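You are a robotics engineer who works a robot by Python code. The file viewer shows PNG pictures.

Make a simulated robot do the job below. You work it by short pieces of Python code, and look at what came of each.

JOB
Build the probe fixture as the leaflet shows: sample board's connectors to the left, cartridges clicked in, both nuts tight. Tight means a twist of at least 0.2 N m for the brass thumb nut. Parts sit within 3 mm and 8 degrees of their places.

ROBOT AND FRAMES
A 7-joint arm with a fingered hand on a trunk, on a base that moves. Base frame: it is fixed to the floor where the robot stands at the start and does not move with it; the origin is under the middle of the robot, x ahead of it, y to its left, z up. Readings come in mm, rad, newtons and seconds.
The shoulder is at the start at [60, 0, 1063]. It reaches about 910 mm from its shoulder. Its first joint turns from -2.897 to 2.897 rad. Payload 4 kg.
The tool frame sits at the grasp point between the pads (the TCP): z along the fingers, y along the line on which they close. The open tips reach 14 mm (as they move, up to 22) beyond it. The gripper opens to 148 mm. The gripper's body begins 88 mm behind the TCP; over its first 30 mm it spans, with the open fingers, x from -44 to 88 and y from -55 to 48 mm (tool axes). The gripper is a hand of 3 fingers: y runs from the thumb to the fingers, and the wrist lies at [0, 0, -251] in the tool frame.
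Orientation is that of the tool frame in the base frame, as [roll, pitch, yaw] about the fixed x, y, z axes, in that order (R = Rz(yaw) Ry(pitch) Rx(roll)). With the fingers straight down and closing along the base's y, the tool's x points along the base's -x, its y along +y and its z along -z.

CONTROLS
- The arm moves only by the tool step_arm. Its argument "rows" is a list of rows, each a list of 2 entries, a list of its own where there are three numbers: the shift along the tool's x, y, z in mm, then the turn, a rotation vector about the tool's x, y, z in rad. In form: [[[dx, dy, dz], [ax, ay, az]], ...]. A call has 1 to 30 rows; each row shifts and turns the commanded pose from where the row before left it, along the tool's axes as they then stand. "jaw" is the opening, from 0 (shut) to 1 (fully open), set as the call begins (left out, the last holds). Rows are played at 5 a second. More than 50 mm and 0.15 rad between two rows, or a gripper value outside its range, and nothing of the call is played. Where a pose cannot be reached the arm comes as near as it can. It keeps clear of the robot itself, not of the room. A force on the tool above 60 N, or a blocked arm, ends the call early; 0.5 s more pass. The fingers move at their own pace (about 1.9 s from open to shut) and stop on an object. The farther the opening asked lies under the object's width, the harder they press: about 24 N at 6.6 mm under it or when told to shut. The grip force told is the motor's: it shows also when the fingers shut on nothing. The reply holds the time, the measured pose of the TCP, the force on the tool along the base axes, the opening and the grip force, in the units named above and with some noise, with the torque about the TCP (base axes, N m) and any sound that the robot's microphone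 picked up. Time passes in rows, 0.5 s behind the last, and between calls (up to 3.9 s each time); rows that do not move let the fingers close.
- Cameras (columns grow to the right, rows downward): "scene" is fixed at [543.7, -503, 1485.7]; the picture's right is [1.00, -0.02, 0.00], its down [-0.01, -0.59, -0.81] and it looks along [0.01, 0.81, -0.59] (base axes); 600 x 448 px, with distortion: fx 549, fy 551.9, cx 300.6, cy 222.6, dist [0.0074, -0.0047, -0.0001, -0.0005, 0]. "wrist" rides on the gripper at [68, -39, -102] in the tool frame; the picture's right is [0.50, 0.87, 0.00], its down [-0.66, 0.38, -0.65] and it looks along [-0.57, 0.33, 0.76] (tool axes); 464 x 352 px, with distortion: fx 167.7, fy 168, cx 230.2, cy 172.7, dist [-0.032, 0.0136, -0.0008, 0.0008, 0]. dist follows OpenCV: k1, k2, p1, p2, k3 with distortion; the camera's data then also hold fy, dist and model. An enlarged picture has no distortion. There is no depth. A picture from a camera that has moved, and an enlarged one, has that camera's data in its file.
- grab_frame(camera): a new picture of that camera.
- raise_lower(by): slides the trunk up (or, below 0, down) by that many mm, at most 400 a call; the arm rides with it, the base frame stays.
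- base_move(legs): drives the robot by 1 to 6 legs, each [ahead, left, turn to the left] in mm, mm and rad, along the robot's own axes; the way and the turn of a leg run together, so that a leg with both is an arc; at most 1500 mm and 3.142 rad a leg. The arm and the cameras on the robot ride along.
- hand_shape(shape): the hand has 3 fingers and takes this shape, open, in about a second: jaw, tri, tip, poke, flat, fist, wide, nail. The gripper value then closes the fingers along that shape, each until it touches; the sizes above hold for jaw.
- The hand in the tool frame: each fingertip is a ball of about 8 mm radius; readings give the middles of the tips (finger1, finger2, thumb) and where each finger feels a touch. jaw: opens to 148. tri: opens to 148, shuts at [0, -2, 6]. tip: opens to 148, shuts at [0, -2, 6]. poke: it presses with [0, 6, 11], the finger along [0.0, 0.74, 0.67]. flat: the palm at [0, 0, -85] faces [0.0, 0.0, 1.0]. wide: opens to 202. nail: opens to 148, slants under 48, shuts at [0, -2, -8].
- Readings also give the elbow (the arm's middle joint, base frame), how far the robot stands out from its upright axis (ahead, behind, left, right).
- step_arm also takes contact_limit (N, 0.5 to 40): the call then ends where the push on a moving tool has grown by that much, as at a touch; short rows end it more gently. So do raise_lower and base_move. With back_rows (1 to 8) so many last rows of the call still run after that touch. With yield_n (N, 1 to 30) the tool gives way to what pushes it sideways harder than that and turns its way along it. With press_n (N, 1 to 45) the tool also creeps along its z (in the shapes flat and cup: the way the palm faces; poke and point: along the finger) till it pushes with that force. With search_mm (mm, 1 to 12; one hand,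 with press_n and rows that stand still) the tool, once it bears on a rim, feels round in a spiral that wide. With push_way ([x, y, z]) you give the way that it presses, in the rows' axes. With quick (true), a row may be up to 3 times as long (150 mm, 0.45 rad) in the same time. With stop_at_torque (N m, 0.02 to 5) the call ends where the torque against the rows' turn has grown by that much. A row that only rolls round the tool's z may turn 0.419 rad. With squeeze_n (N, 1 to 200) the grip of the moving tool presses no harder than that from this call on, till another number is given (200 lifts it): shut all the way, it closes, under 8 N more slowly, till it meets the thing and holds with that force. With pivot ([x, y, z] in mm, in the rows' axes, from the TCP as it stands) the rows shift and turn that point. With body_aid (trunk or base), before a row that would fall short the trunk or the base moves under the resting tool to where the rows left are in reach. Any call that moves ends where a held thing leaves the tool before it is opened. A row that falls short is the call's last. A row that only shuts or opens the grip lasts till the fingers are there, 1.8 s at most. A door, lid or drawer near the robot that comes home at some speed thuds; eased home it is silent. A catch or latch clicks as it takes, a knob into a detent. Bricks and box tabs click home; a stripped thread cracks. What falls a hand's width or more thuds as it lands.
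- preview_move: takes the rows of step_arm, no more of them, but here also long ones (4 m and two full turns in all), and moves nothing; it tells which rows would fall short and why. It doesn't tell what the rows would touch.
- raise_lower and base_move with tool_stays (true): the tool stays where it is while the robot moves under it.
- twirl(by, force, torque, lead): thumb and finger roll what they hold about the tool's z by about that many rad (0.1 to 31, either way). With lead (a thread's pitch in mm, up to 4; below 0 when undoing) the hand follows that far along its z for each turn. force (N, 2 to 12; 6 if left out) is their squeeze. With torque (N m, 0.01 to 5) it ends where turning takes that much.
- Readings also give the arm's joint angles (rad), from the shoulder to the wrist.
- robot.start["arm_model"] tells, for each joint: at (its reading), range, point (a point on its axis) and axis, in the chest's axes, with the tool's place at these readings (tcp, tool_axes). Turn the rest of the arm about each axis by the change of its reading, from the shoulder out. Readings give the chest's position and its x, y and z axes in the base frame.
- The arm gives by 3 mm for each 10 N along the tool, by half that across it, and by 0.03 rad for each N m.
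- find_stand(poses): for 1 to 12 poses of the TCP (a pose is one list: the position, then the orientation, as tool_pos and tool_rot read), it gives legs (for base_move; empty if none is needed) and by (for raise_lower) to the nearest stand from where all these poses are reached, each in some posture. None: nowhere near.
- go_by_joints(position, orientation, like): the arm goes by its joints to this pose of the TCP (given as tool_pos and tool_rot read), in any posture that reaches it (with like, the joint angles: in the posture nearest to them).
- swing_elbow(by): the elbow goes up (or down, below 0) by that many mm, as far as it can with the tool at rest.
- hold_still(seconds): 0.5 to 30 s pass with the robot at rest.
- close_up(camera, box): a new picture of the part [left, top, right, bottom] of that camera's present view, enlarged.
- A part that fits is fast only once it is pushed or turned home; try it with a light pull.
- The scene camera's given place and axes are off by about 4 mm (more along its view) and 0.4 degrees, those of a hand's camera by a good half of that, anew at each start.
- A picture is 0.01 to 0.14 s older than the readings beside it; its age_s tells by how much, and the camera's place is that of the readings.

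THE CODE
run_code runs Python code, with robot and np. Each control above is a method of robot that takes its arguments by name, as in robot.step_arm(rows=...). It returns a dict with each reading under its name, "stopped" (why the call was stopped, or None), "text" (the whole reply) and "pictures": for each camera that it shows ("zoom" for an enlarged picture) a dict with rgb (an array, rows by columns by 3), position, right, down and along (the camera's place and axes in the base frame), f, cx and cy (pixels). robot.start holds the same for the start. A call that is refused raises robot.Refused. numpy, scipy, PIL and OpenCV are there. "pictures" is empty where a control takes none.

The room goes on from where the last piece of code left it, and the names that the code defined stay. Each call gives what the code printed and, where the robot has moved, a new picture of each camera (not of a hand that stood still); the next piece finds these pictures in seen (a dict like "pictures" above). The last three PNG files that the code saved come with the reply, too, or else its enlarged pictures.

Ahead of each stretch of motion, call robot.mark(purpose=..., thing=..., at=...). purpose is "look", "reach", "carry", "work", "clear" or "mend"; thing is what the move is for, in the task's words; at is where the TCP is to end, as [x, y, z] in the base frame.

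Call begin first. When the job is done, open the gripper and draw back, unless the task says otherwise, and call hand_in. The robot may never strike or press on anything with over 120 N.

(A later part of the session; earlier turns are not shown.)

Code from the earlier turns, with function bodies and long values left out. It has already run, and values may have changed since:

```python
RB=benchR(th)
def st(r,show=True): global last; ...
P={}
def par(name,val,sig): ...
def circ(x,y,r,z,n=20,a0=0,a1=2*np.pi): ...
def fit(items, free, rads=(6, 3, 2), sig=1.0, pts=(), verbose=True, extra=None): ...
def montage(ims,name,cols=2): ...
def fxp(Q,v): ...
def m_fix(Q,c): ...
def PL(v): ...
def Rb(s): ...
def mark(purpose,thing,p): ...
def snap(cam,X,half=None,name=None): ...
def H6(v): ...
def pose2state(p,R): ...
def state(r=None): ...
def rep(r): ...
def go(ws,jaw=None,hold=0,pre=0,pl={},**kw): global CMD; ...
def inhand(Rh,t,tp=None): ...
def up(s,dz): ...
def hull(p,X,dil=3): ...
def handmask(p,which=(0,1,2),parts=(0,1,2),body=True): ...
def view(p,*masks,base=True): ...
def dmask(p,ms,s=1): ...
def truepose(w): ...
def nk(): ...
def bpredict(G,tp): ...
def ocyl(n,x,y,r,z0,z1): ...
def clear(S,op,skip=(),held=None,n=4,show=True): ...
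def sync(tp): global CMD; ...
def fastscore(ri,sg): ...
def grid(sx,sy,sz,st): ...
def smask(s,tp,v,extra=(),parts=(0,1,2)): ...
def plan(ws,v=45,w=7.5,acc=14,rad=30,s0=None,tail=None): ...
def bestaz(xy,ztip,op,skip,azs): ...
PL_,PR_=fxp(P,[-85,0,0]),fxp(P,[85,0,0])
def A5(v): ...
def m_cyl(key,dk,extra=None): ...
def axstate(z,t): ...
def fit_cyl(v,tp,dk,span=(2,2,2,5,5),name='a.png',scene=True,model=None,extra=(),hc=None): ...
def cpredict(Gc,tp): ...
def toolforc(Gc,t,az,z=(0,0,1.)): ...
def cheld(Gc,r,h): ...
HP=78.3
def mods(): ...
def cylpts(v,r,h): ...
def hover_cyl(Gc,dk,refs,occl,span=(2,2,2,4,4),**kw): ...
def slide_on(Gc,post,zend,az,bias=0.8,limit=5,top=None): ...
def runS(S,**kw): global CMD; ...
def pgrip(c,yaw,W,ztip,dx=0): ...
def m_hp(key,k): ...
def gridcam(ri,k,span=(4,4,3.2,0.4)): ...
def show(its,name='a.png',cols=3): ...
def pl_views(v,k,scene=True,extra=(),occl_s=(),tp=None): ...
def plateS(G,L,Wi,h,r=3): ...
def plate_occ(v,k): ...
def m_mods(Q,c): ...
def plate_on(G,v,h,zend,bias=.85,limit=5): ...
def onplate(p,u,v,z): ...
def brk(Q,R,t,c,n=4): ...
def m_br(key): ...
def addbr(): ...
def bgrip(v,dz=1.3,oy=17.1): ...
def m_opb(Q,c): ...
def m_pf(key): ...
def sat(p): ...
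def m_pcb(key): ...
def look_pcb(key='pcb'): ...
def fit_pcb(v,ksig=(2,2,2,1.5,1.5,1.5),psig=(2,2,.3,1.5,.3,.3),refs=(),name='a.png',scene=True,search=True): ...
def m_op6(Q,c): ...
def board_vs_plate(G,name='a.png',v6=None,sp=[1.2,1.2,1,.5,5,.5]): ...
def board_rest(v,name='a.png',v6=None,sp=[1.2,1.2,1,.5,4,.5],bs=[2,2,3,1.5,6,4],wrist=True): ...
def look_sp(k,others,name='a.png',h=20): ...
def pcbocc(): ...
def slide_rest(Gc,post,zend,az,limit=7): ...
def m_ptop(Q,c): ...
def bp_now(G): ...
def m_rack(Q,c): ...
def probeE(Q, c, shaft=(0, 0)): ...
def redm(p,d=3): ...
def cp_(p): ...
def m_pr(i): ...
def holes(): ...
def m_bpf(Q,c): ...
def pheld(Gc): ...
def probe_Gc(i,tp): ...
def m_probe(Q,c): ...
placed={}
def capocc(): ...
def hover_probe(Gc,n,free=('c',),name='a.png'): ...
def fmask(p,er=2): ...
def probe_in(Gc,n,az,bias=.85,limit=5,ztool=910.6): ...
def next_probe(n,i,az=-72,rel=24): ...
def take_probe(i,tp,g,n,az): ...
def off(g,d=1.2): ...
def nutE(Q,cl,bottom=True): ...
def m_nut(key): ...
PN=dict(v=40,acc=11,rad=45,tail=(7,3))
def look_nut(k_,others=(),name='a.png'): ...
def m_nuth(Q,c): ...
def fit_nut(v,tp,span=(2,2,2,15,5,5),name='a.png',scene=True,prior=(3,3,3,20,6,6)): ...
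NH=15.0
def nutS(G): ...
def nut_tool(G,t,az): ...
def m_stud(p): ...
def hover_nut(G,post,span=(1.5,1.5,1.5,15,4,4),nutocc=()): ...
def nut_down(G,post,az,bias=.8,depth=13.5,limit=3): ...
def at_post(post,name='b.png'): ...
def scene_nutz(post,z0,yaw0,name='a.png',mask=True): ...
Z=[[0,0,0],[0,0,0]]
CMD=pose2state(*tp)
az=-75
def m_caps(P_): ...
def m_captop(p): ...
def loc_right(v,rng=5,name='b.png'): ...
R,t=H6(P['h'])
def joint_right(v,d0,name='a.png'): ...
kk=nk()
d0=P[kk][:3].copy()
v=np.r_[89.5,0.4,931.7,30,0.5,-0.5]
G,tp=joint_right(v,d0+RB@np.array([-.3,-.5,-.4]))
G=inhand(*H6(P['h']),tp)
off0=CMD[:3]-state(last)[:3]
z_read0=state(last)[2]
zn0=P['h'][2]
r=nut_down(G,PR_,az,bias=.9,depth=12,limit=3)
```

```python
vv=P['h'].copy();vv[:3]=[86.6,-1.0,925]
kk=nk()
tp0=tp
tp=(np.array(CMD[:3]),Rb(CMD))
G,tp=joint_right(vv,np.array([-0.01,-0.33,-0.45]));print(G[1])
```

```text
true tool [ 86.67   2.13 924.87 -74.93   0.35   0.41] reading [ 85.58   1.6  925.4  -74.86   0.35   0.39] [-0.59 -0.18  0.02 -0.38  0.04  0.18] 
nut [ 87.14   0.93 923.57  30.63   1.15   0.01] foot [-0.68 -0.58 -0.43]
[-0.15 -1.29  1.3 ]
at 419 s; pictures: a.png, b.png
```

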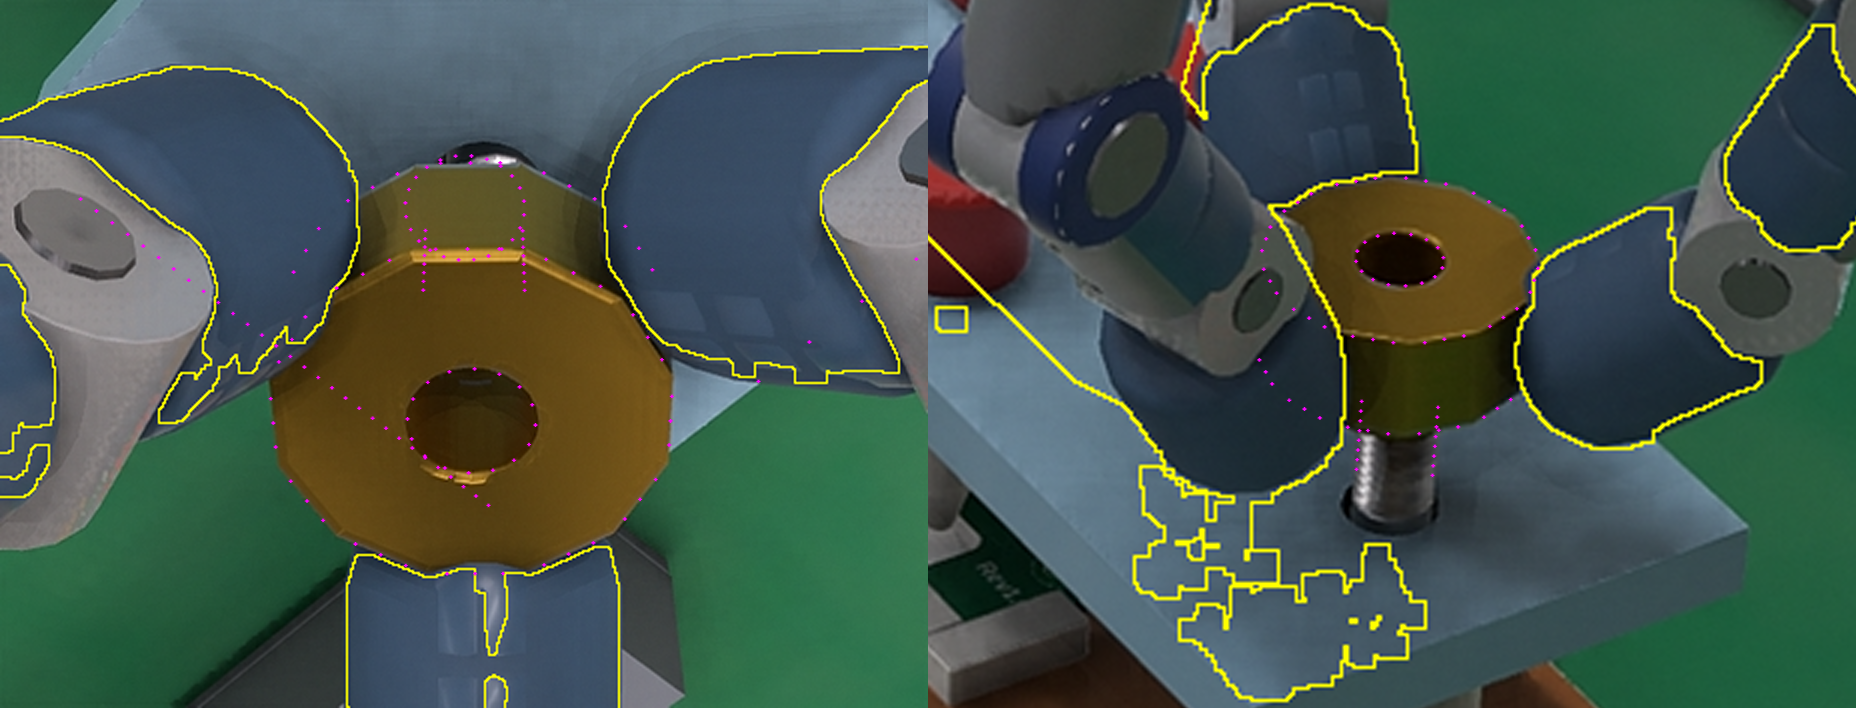

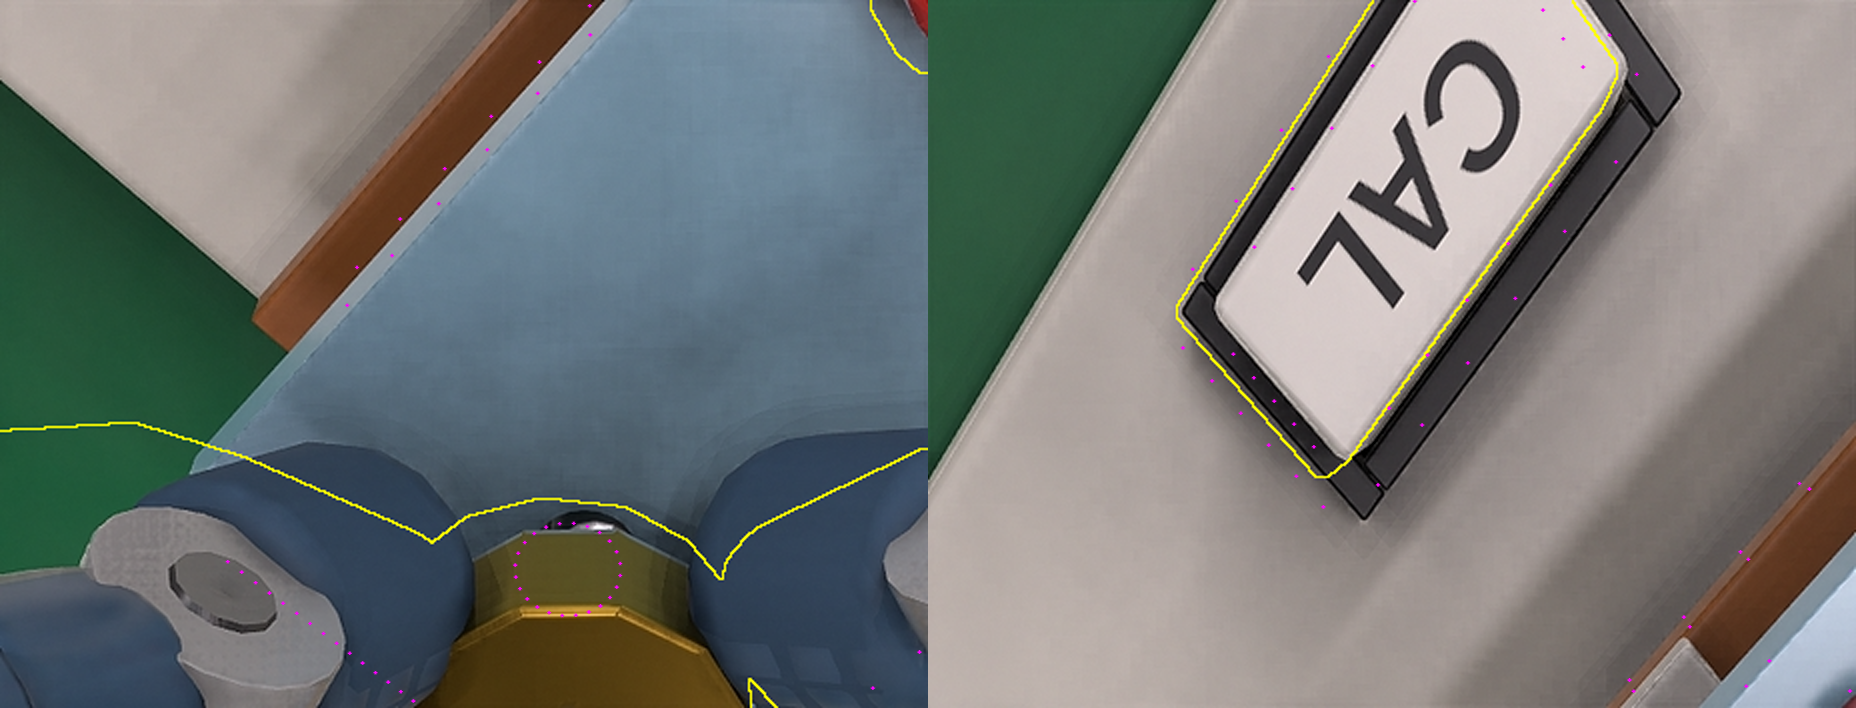

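```python
def joint_right(v,g,name='a.png',rng=3):
    Rb_,tb=PL(P['bp'])
    k=nk();par(k,np.zeros(6),[3,3,3,1.5,1.5,1.5]);par('h',v,(3,3,3,20,3,3))
    nutc=cylpts(np.r_[v[:2],v[2]-11,0,0],13.6,11)
    q=snap('wrist',np.r_[PR_[:2],(v[2]+900)/2],half=40)
    q2=snap('wrist',tb+Rb_@[70,-20,0],half=45);q3=snap('wrist',fxp(P,[30,-64,10]),half=45);s=snap('scene',v[:3]-[0,0,10],half=50)
    q4=snap('wrist',tb+Rb_@[40,28,0],half=45)
    # coarse: static references only
    ri=[(view(q2,handmask(q2),hull(q2,nutc,6),*[hull(q2,e,6) for e in capocc()]),m_bpf),(view(q4,handmask(q4),*[hull(q4,e,6) for e in capocc()]),m_bpf),(view(q3,handmask(q3)),m_fixC)]
    D=grid(5,5,4,0.4);sc=fastscore(ri,2.5)(D)-0.02*(D*D).sum(1);o=np.argsort(-sc)[:400]
    c=[]
    for i in o:
        if all(np.linalg.norm(D[i]-D[j])>1.5 for j in c): c.append(i)
    print([(D[i].round(1).tolist(),round(sc[i],1)) for i in c[:4]])
    P[k][:3]=RB@D[c[0]]
    fit(ri,[k],rads=(4,2.5),verbose=False)
    tp_=truepose(ri[0][0]);P['h'][:]=bpredict(g,tp_)
    its=ri+[(fmask(view(q),0),m_nuth),(smask(fmask(view(s),0),tp_,P['h']),m_nuth)]
    fit(its,[k,'h'],rads=(5,3.5,2.5,2),verbose=False)
    tp_=truepose(ri[0][0]);R,t=H6(P['h'])
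    print('true tool',pose2state(*tp_),'reading',state(last),P[k],'\nnut',P['h'],'foot',t-NH*R[:,2]-PR_-[0,0,HP])
    montage([dmask(its[3][0],[m_nuth,m_stud(PR_),m_bpf],2),dmask(its[4][0],[m_nuth,m_stud(PR_)],3)[318:1026,440:1368]],name)
    montage([dmask(ri[0][0],[m_bpf]),dmask(ri[1][0],[m_bpf]),dmask(ri[2][0],[m_fixC])],'b.png')
    return inhand(*H6(P['h']),tp_),tp_
def m_fixC(Q,c):
    E,M=m_fix(Q,c)
    mid=E.reshape(len(E),-1)[:,:3]
    return E,M&(mid[:,1]<-45)&(mid[:,0]>5)
E_,M_=m_fix(P,np.array([0,-100,1100.]));print(E_.shape,E_[:2])
```

```text
(372, 6) [[-36.26 -25.39 837.35   1.     0.01   0.  ]
 [-29.11 -25.31 837.35   1.     0.01   0.  ]]
at 419 s; pictures: none, as the robot has not moved
```

```python
G,tp=joint_right(np.r_[88.8,0.3,924.5,30.7,0,0],G);print(G[1])
```

```text
[([1.8, -1.0, 0.8], np.float64(38.6)), ([1.8, -1.0, -1.2], np.float64(37.8)), ([1.4, -1.8, 2.4], np.float64(36.1)), ([0.6, -2.2, 4.0], np.float64(34.2))]
true tool [ 88.13   1.47 925.79 -74.88   0.31   0.37] reading [ 85.58   1.6  925.4  -74.86   0.35   0.39] [-0.46 -1.75  0.94 -1.31  0.32  1.12] 
nut [ 88.47   0.12 924.76  30.32   0.93   0.09] foot [ 0.64 -1.45  0.76]
[ 0.02 -1.4   1.02]
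at 419 s; pictures: a.png, b.png
```

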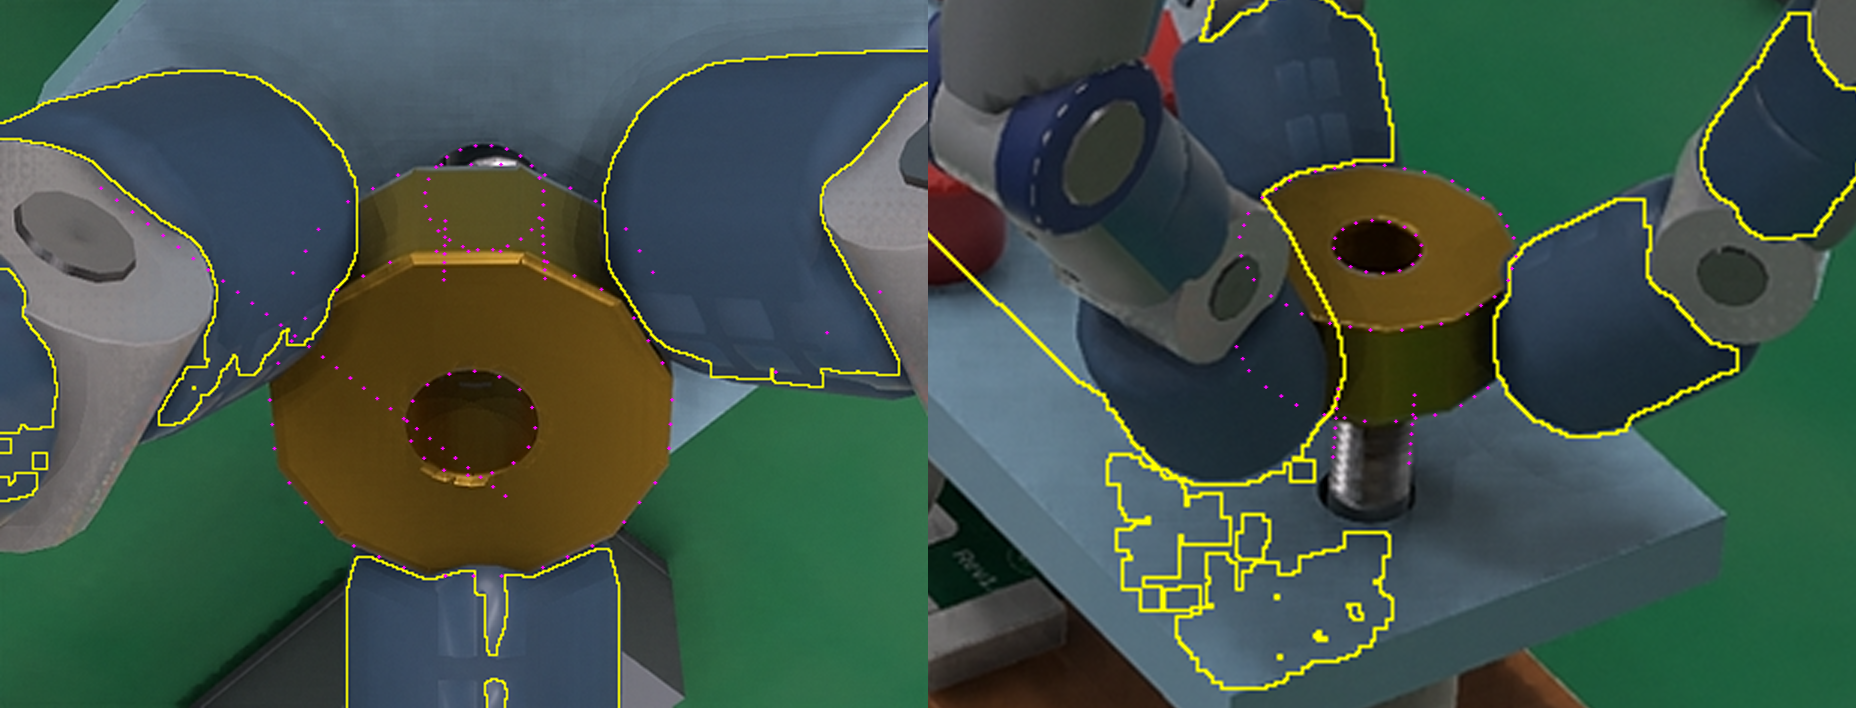

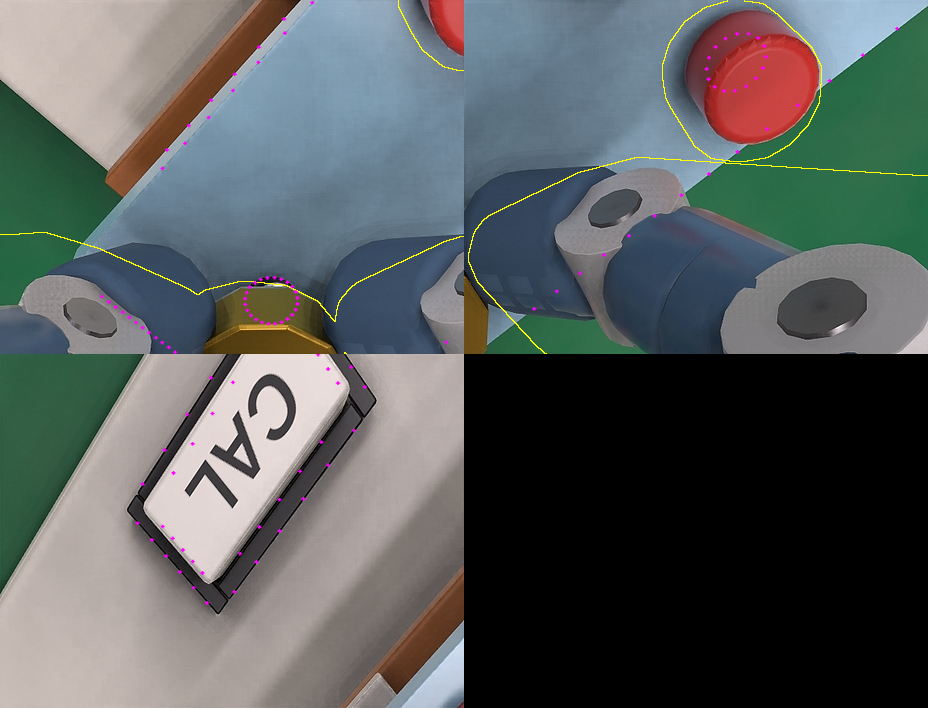

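```python
sync(tp)
g=CMD.copy();g[:2]+=[-0.75,1.35];g[2]+=0.2
e=up(g,-11.5)
S=np.vstack([CMD,g,g,np.linspace(g,e,10)[1:]])
z_read0=state(last)[2];zn0=P['h'][2];off0=CMD[:3]-state(last)[:3]
r=runS(S,contact_limit=3)
if r['stopped']: CMD[:3]+=off0
print('nut top by reading',zn0+state(r)[2]-z_read0)
vv=P['h'].copy();vv[:2]=PR_[:2];vv[2]=zn0+state(r)[2]-z_read0
G,tp=joint_right(vv,G);print(G[1])
```

```text
CMD reset
t 421.5 state [ 85.9    5.3  915.8  -74.92   0.26   0.49] err [0. 0. 0. 0. 0. 0.] F [ 0.24 -0.81  0.3 ] stopped: stopped in row 11: the force on the tool changed by as much as was asked; the commanded pose now lies on the row's line, as far along as the tool got
   ft_torque: [0.02, -0.02, 0.02] | gripper_width: 20.9 | grip_force: 7.1 | fingertips: [[15.9, 8.6, 6.6], [-17.5, 8.4, 5.0], [0.1, -18.2, 5.9]] | touch: [[10.9, 6.4, 6.1], [-12.5, 6.1, 5.0], [-0.6, -13.2, 7.1]] | joint angles: [-0.164, 0.319, -0.38, 2.079, 0.18, 0.771, -0.59] | joints allow a turn about the tool's z of: [4.363, -2.618] | stopped in row 11: the force on the tool changed by as much as was asked; the commanded pose now lies on the row's line, as far along as the tool got
nut top by reading 915.1598738119966
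[([2.2, 0.6, -2.4], np.float64(32.5)), ([1.8, -0.2, -0.8], np.float64(31.6)), ([2.2, 0.6, -4.0], np.float64(30.7)), ([1.4, -0.6, 0.8], np.float64(30.6))]
true tool [ 87.07   3.57 916.64 -74.83   0.18   0.32] reading [ 85.9    5.3  915.8  -74.92   0.26   0.49] [ 0.82 -1.59 -0.63 -0.9  -0.67  0.63] 
nut [ 87.58   2.09 915.16  30.96   0.26  -0.13] foot [-0.2   0.35 -8.84]
[-0.11 -1.57  1.47]
at 422 s; pictures: scene, wrist, a.png, b.png
```

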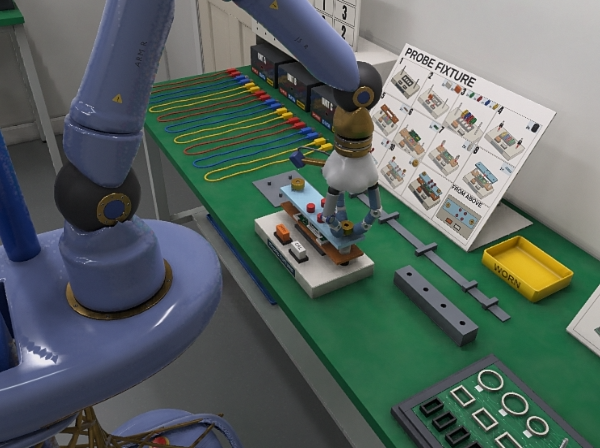

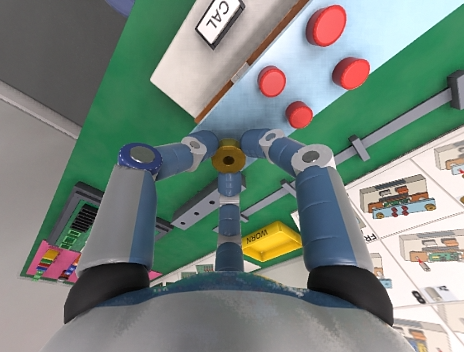

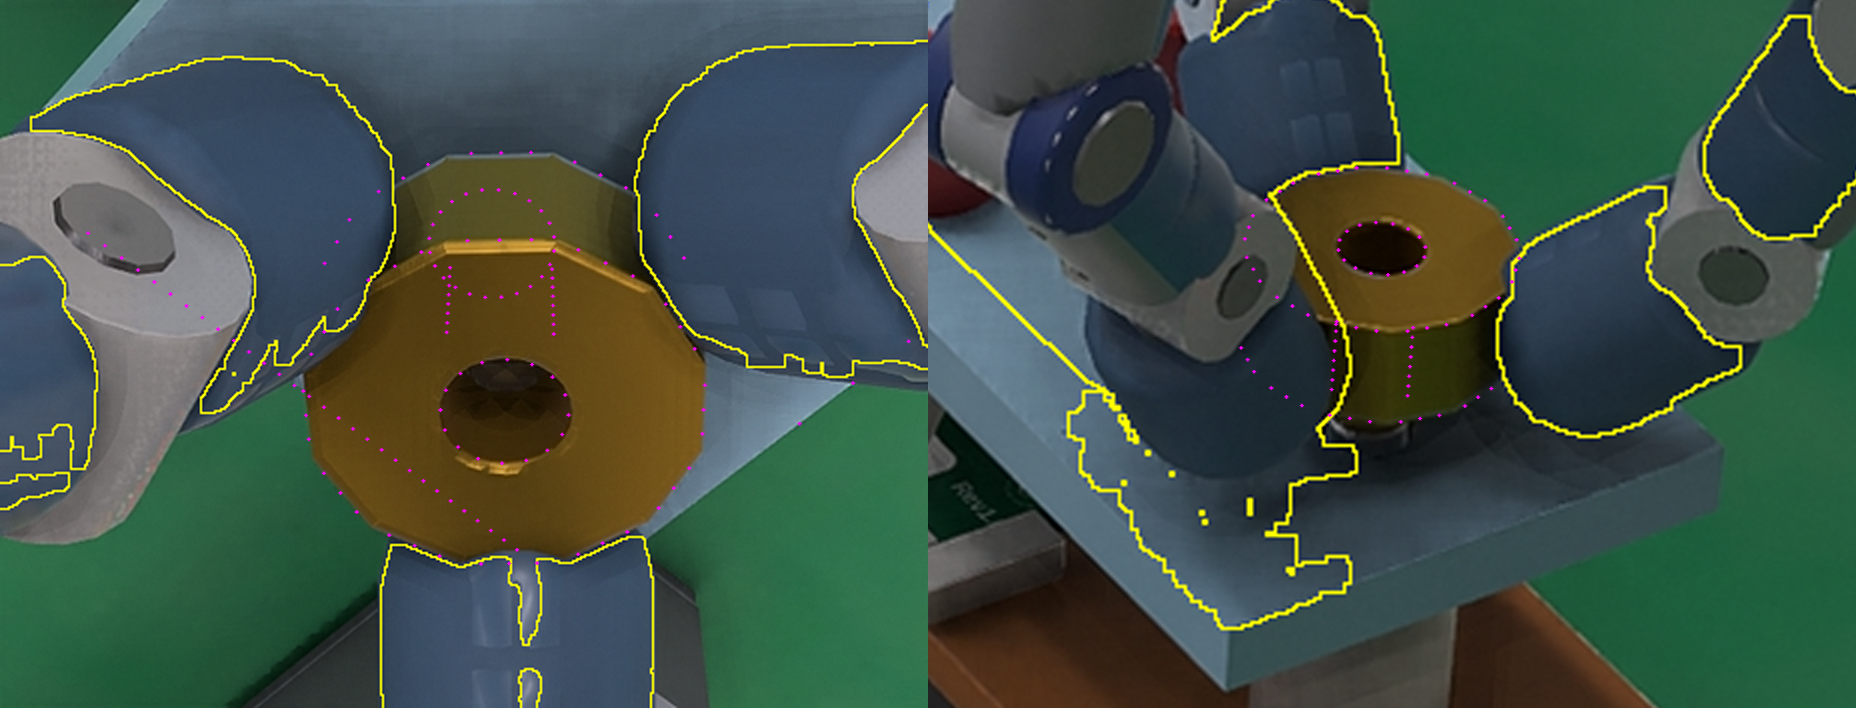

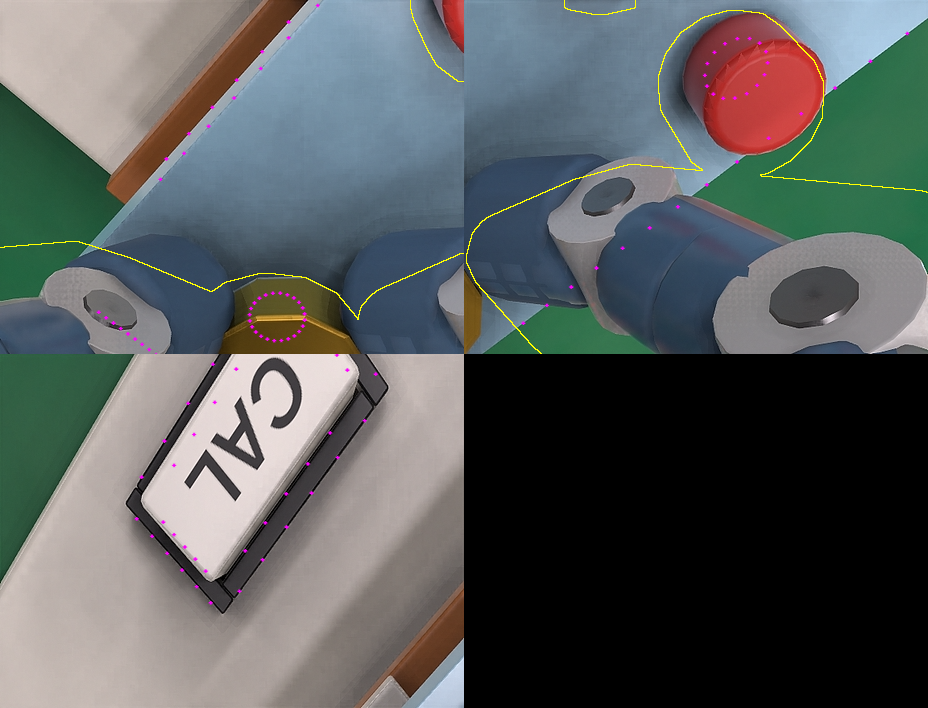

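```python
mark('work','right brass thumb nut',np.r_[PR_[:2],912.5])
rows=[[[0,0,0],[0,0,a]] for a in [0.12,0.25]+[0.33]*7+[0.28,0.16]]
r=robot.step_arm(rows=rows,jaw=0,squeeze_n=10,press_n=2.5,stop_at_torque=0.15);rep(r)
CMD=state(last).copy()
scene_nutz(PR_,914.5,(30.96-np.degrees(3.12))%30)
tp,g=at_post(PR_)
```

```text
t 424.1 state [  86.81    4.46  914.8  -254.31    0.45    0.01] err [  -1.64   -0.71   -1.39 -179.39    0.19   -0.48] F [5.52 0.29 2.4 ] stopped: None
   ft_torque: [-0.08, -0.03, 0.05] | gripper_width: 22.2 | grip_force: 10.5 | fingertips: [[16.3, 8.6, 5.9], [-16.2, 10.2, 5.1], [0.2, -17.2, 5.0]] | touch: [[10.7, 6.5, 5.6], [-12.6, 7.0, 5.2], [0.4, -12.1, 5.2]] | joint angles: [-0.681, 0.499, -1.023, 2.082, 0.571, 0.862, 2.194] | joints allow a turn about the tool's z of: [1.222, -6.283]
[ 87.86   1.89 914.56   2.66  -0.01  -0.09] 33.41422602154789
true tool [  88.64    2.81  917.95 -254.31    0.33   -0.07] reading [  86.81    4.46  914.8  -254.31    0.45    0.01] G [-1.01  0.69  3.38]
at 424 s; pictures: scene, wrist, a.png, b.png
```

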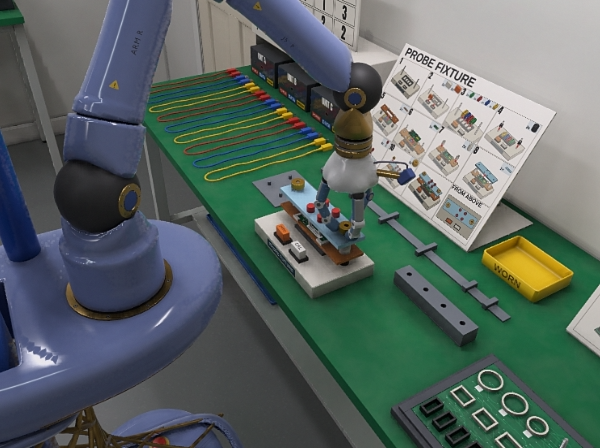

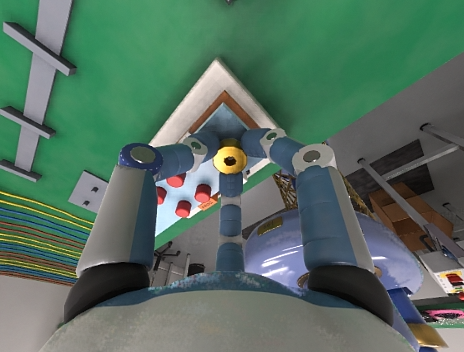

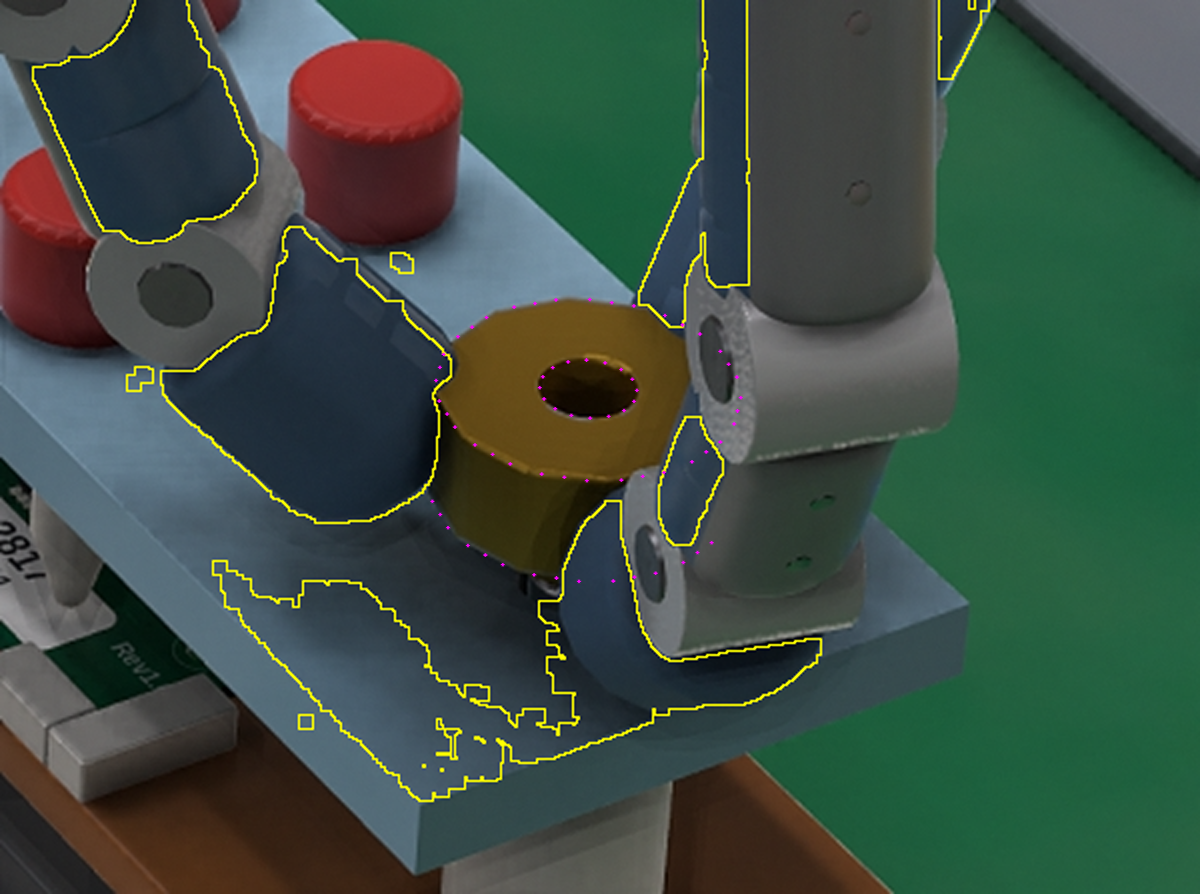

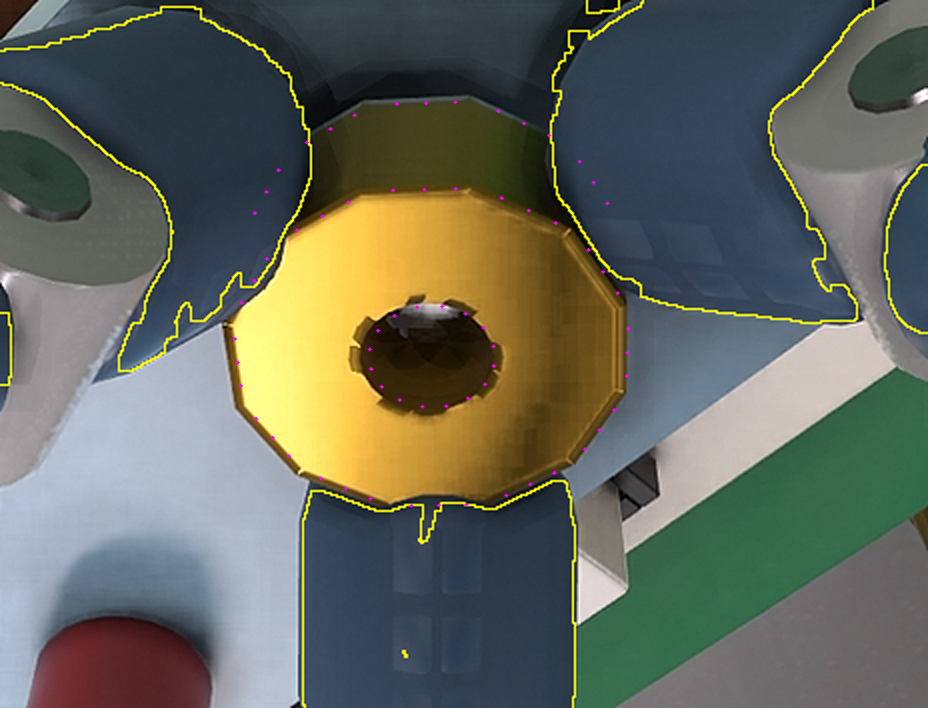

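```python
S=np.array([[PR_[0],PR_[1],911,a,0,0] for a in np.arange(60,300,6.)])
_=clear(S,32,skip=('postR',))
```

```text
clearance [(2.8, 'bp', 'f0.2', np.float64(0.0)), (9.4, 'cRB', 'f2.2', np.float64(17.6)), (9.5, 'cRF', 'f2.2', np.float64(22.8)), (15.5, 'wR', 'f0.2', np.float64(0.0))]
at 424 s; pictures: none, as the robot has not moved
```

```python
mark('work','right brass thumb nut',np.r_[PR_[:2],912.3])
r=robot.twirl(by=30,force=7,torque=0.28,lead=0.95)
rep(r);CMD=state(last).copy()
scene_nutz(PR_,909.9,(2.66-np.degrees(r['fingers rolled']))%30)
tp,g=at_post(PR_)
```

```text
t 492.6 state [  86.97    5.17  910.2  -305.02    0.98   -0.06] err [  0.16   0.71  -4.6  -50.71   0.53  -0.06] F [0.31 1.2  0.9 ] stopped: None
   mean force: [0.12, -0.27, -0.46] | ft_torque: [0.03, 0.01, 0.04] | gripper_width: 29.1 | grip_force: 0.1 | fingertips: [[19.6, 12.5, 5.1], [-21.1, 10.9, 5.2], [-0.3, -24.2, 5.8]] | joint angles: [-0.73, 0.545, -1.094, 2.098, 0.653, 0.867, 3.009] | fingers rolled: 19.722 | strokes: 7
[ 87.77   1.77 910.77  27.99  -0.11  -0.08] 44.714815407551626
true tool [  86.33    1.98  911.97 -305.03    0.98   -0.1 ] reading [  86.97    5.17  910.2  -305.02    0.98   -0.06] G [ 1.31 -0.64  1.2 ]
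at 493 s; pictures: scene, wrist, a.png, b.png
```

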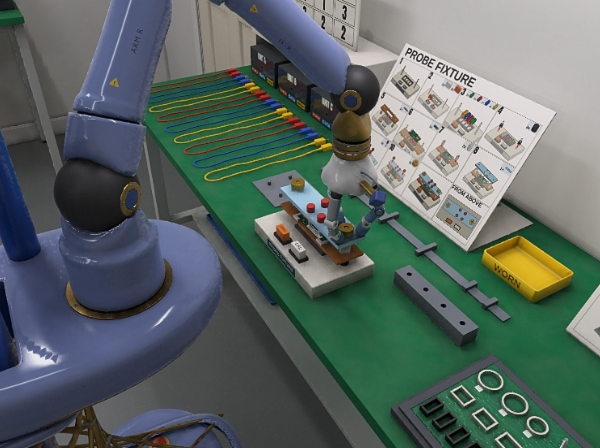

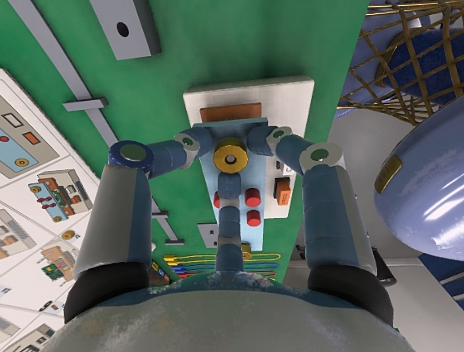

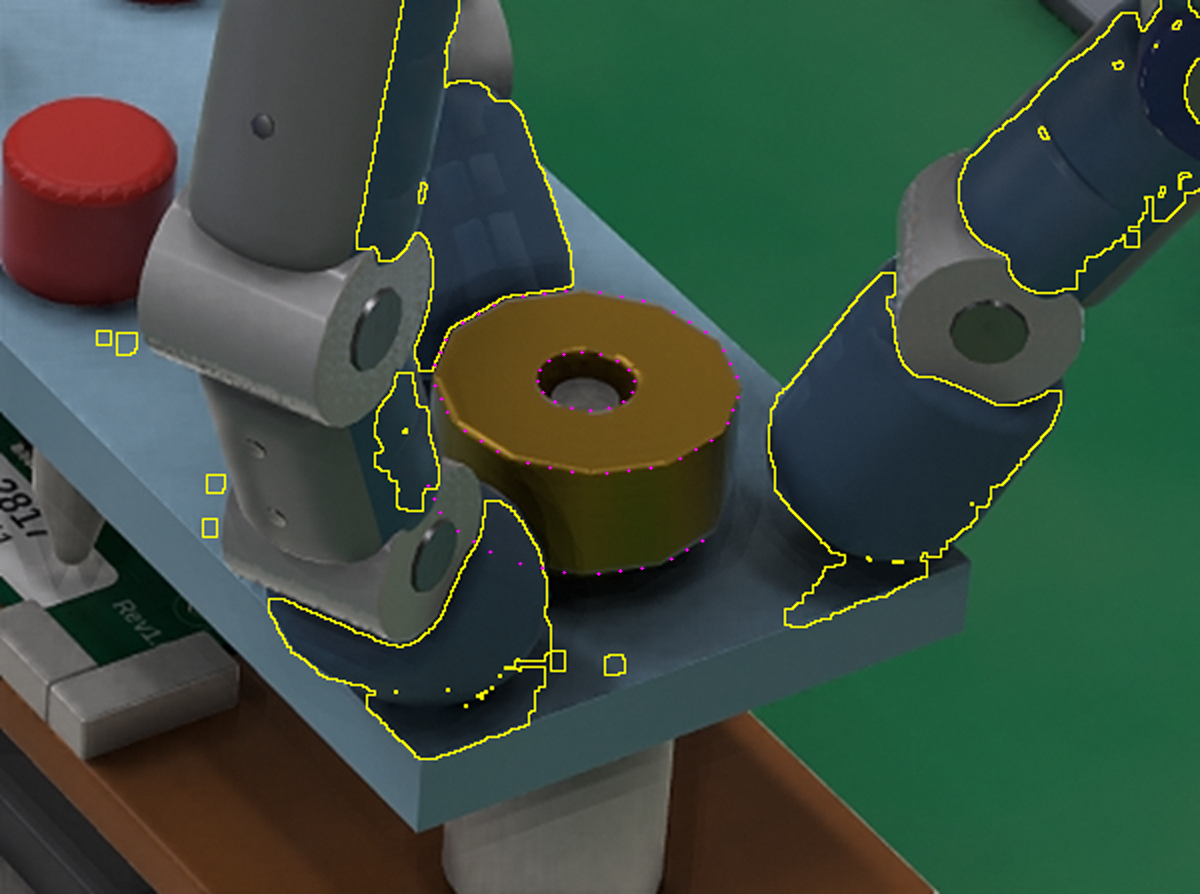

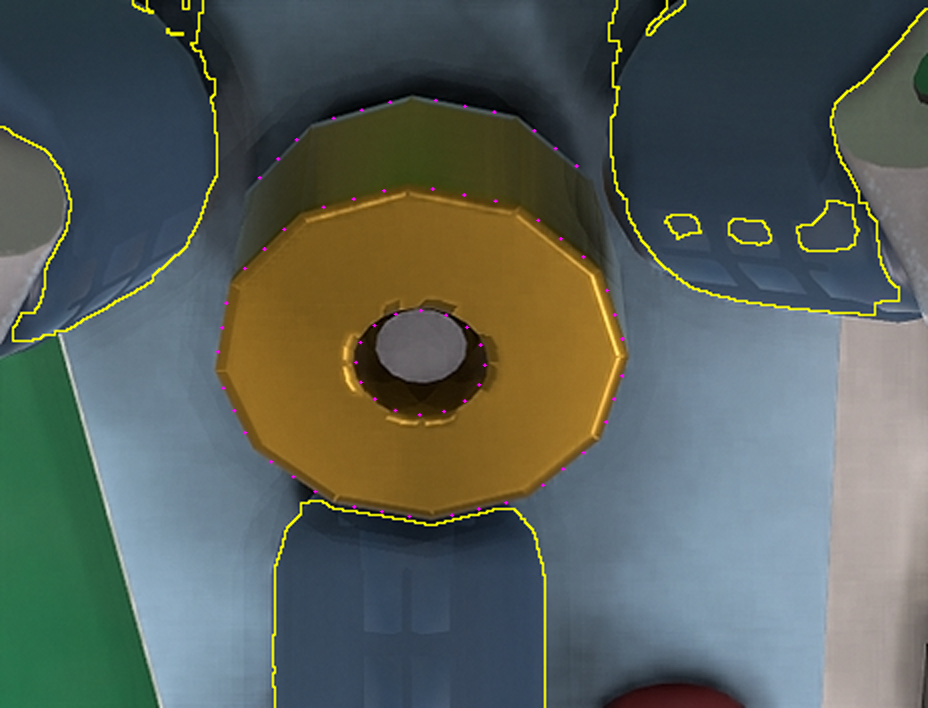

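```python
rows=[[[0,0,-0.8],[0,0,-0.14]]]+[[[0,0,0],[0,0,-a]] for a in [0.3]+[0.41]*11+[0.3,0.12]]
pv=robot.preview_move(rows=rows);print(pv['text'])
r=robot.step_arm(rows=rows,jaw=34/148);rep(r);CMD=state(last).copy()
tp,g=at_post(PR_)
```

```text
every row is in reach
fingertips at the last pose, as now bent (base frame): [[616.0, 266.0, 905.0], [652.0, 287.0, 906.0], [652.0, 246.0, 906.0]]
t 495.9 state [  85.35    3.67  911.7  -357.15    0.91    0.14] err [ -1.62  -1.51   1.5  -52.13  -0.07   0.19] F [0.32 0.17 0.2 ] stopped: None
   ft_torque: [0.02, 0.0, -0.02] | gripper_width: 31.8 | grip_force: 0.1 | fingertips: [[21.5, 12.7, 7.5], [-20.8, 11.8, 5.2], [0.4, -25.1, 5.4]] | joint angles: [0.209, 0.3, 0.047, 2.096, -0.012, 0.731, -1.772] | joints allow a turn about the tool's z of: [5.76, -2.269]
true tool [  86.57    2.07  912.84 -357.2     0.85    0.05] reading [  85.35    3.67  911.7  -357.15    0.91    0.14] G [ 0.39 -1.19  2.07]
at 496 s; pictures: scene, wrist, b.png
```

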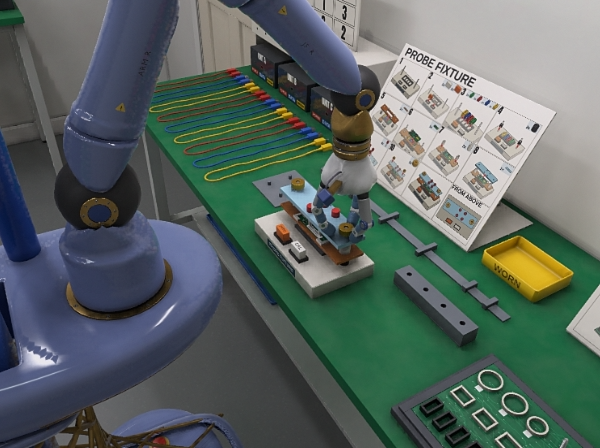

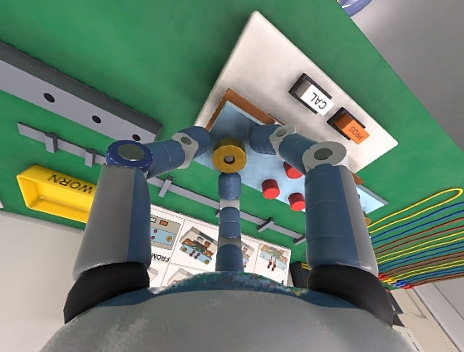

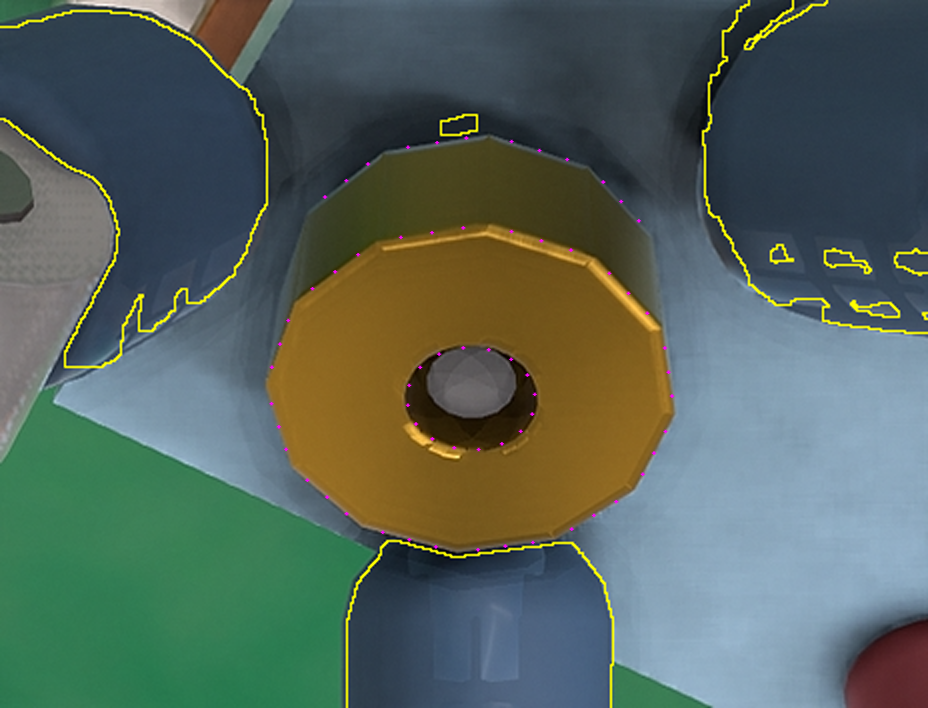

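```python
mark('work','right brass thumb nut',np.r_[PR_[:2],912.3])
r=robot.step_arm(rows=[Z]*3,jaw=0,squeeze_n=18);rep(r);a0=state(r)[3]
rows=[[[0,0,0],[0,0,a]] for a in [0.12,0.25]+[0.33]*7+[0.25]]+[[[0,0,0.02],[0,0,0.1]]]*20
r=robot.step_arm(rows=rows,stop_at_torque=0.28);rep(r);print(r['text'])
CMD=state(last).copy()
scene_nutz(PR_,909.9,15)
```

```text
t 497.7 state [  86.4     4.34  911.3  -357.5     0.8     0.13] err [ 1.05  0.68 -0.4  -0.34 -0.11 -0.01] F [ 0.14  0.04 -0.6 ] stopped: None
   mean force: [0.41, 0.01, 0.21] | ft_torque: [-0.02, 0.02, 0.0] | gripper_width: 21.5 | grip_force: 12.8 | fingertips: [[14.7, 9.5, 5.8], [-16.6, 9.6, 6.1], [0.3, -19.6, 6.0]] | touch: [[10.4, 6.0, 5.4], [-10.9, 7.1, 5.8], [1.5, -14.1, 6.9]] | joint angles: [0.208, 0.302, 0.045, 2.096, -0.012, 0.731, -1.768] | joints allow a turn about the tool's z of: [5.76, -2.269]
t 503.7 state [  86.39    5.37  909.8  -234.94    0.83   -0.33] err [  1.05   1.71  -1.9  122.21  -0.08  -0.46] F [3.36 2.38 0.3 ] stopped: stopped in row 23: the torque grew by the amount asked; the commanded pose is now the measured one
   ft_torque: [-0.01, 0.03, 0.32] | gripper_width: 19.9 | grip_force: 18.3 | fingertips: [[15.5, 8.3, 5.9], [-15.7, 10.6, 6.5], [0.6, -16.7, 5.5]] | touch: [[9.7, 6.6, 5.6], [-12.3, 7.4, 6.2], [-0.6, -11.4, 5.5]] | joint angles: [-0.522, 0.414, -0.81, 2.091, 0.424, 0.789, 1.984] | joints allow a turn about the tool's z of: [1.571, -6.283] | stopped in row 23: the torque grew by the amount asked; the commanded pose is now the measured one
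time: 503.7
tool_pos: [640.9, 267.3, 909.8]
tool_rot: [-3.133, -0.013, -0.458]
wrist_force: [3.7, -1.8, 0.3]
ft_torque: [-0.01, 0.03, 0.32]
gripper_width: 19.9
grip_force: 18.3
shape: tip
fingertips: [[15.5, 8.3, 5.9], [-15.7, 10.6, 6.5], [0.6, -16.7, 5.5]]
touch: [[9.7, 6.6, 5.6], [-12.3, 7.4, 6.2], [-0.6, -11.4, 5.5]]
joint angles: [-0.522, 0.414, -0.81, 2.091, 0.424, 0.789, 1.984]
elbow: [381.2, 259.7, 1361.3]
joints allow a turn about the tool's z of: [1.571, -6.283]
trunk travel left (down, up): [-499.0, 91.0]
robot x, y, heading: [226.2, 110.6, 0.502]
stands out: [539.0, 341.0, 343.0, 321.0]
chest position: [223.5, 109.6, 1064.1]
chest axes: [[0.8761, 0.4821, -0.0004], [-0.4821, 0.8761, 0.0002], [0.0005, 0.0001, 1.0]]
stopped in row 23: the torque grew by the amount asked; the commanded pose is now the measured one
[ 87.81   1.82 909.96  17.18  -0.01  -0.11] 34.30327639705183
at 504 s; pictures: scene, wrist, a.png
```

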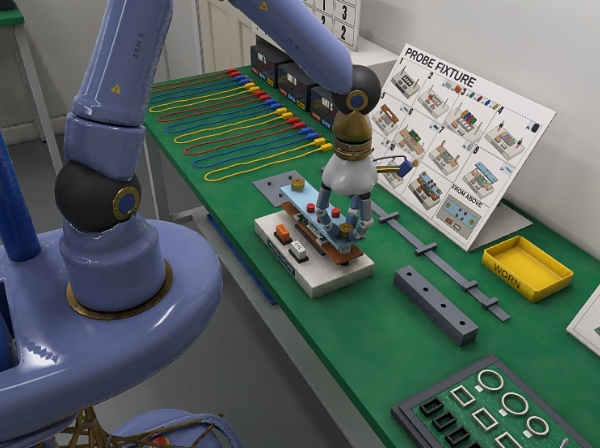

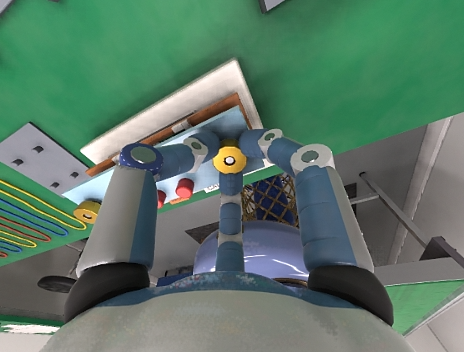

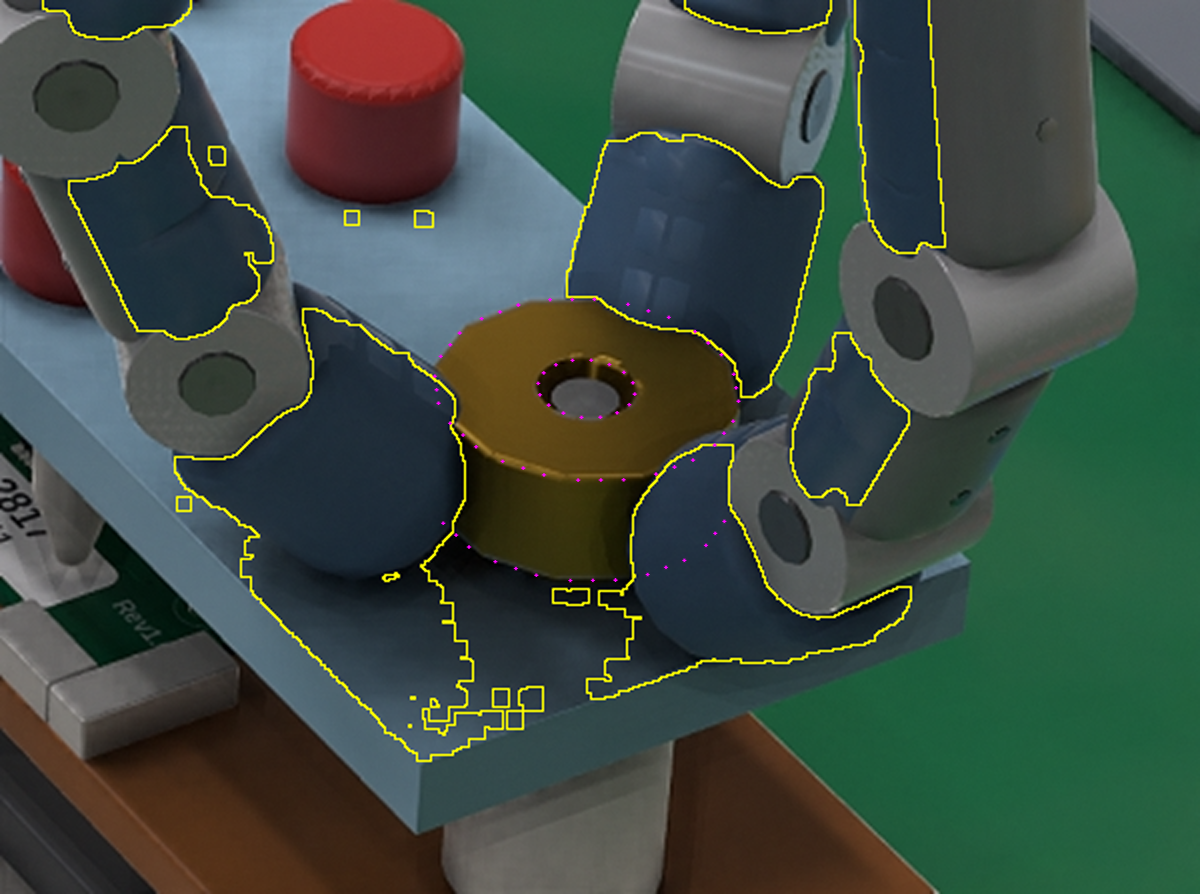

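```python
ocyl('nR',*PR_[:2],13.6,894.4,910.0)
CMD=state(last).copy();CMD[:3]=[PR_[0],PR_[1],911.5]
w1=up(CMD,60);w2=up(CMD,160);w2[1]-=50
S=plan([w1,w2],s0=CMD,**PN);_=clear(S,50)
mark('clear','right brass thumb nut',w2[:3])
r=go([w1,w2],jaw=50,pre=2,pl=PN)
```

```text
clearance [(2.8, 'bp', 'f1.2', np.float64(0.0)), (11.3, 'nR', 'f1.2', np.float64(0.0)), (20.9, 'postR', 'f1.2', np.float64(0.0)), (21.7, 'wR', 'f1.2', np.float64(0.0))]
t 507.6 state [  88.06  -45.93 1071.   -235.28    0.89   -0.01] err [ 0.25  2.26 -0.5  -0.34  0.06  0.31] F [-0.06 -0.31  0.  ] stopped: None
   ft_torque: [-0.02, 0.01, -0.02] | gripper_width: 50.5 | grip_force: 0.0 | fingertips: [[27.8, 16.1, 5.5], [-27.7, 16.8, 6.2], [0.0, -33.1, 5.9]] | joint angles: [-0.78, -0.098, -0.913, 1.991, -0.084, 1.197, 2.436] | joints allow a turn about the tool's z of: [0.524, -6.283]
at 508 s; pictures: scene, wrist
```

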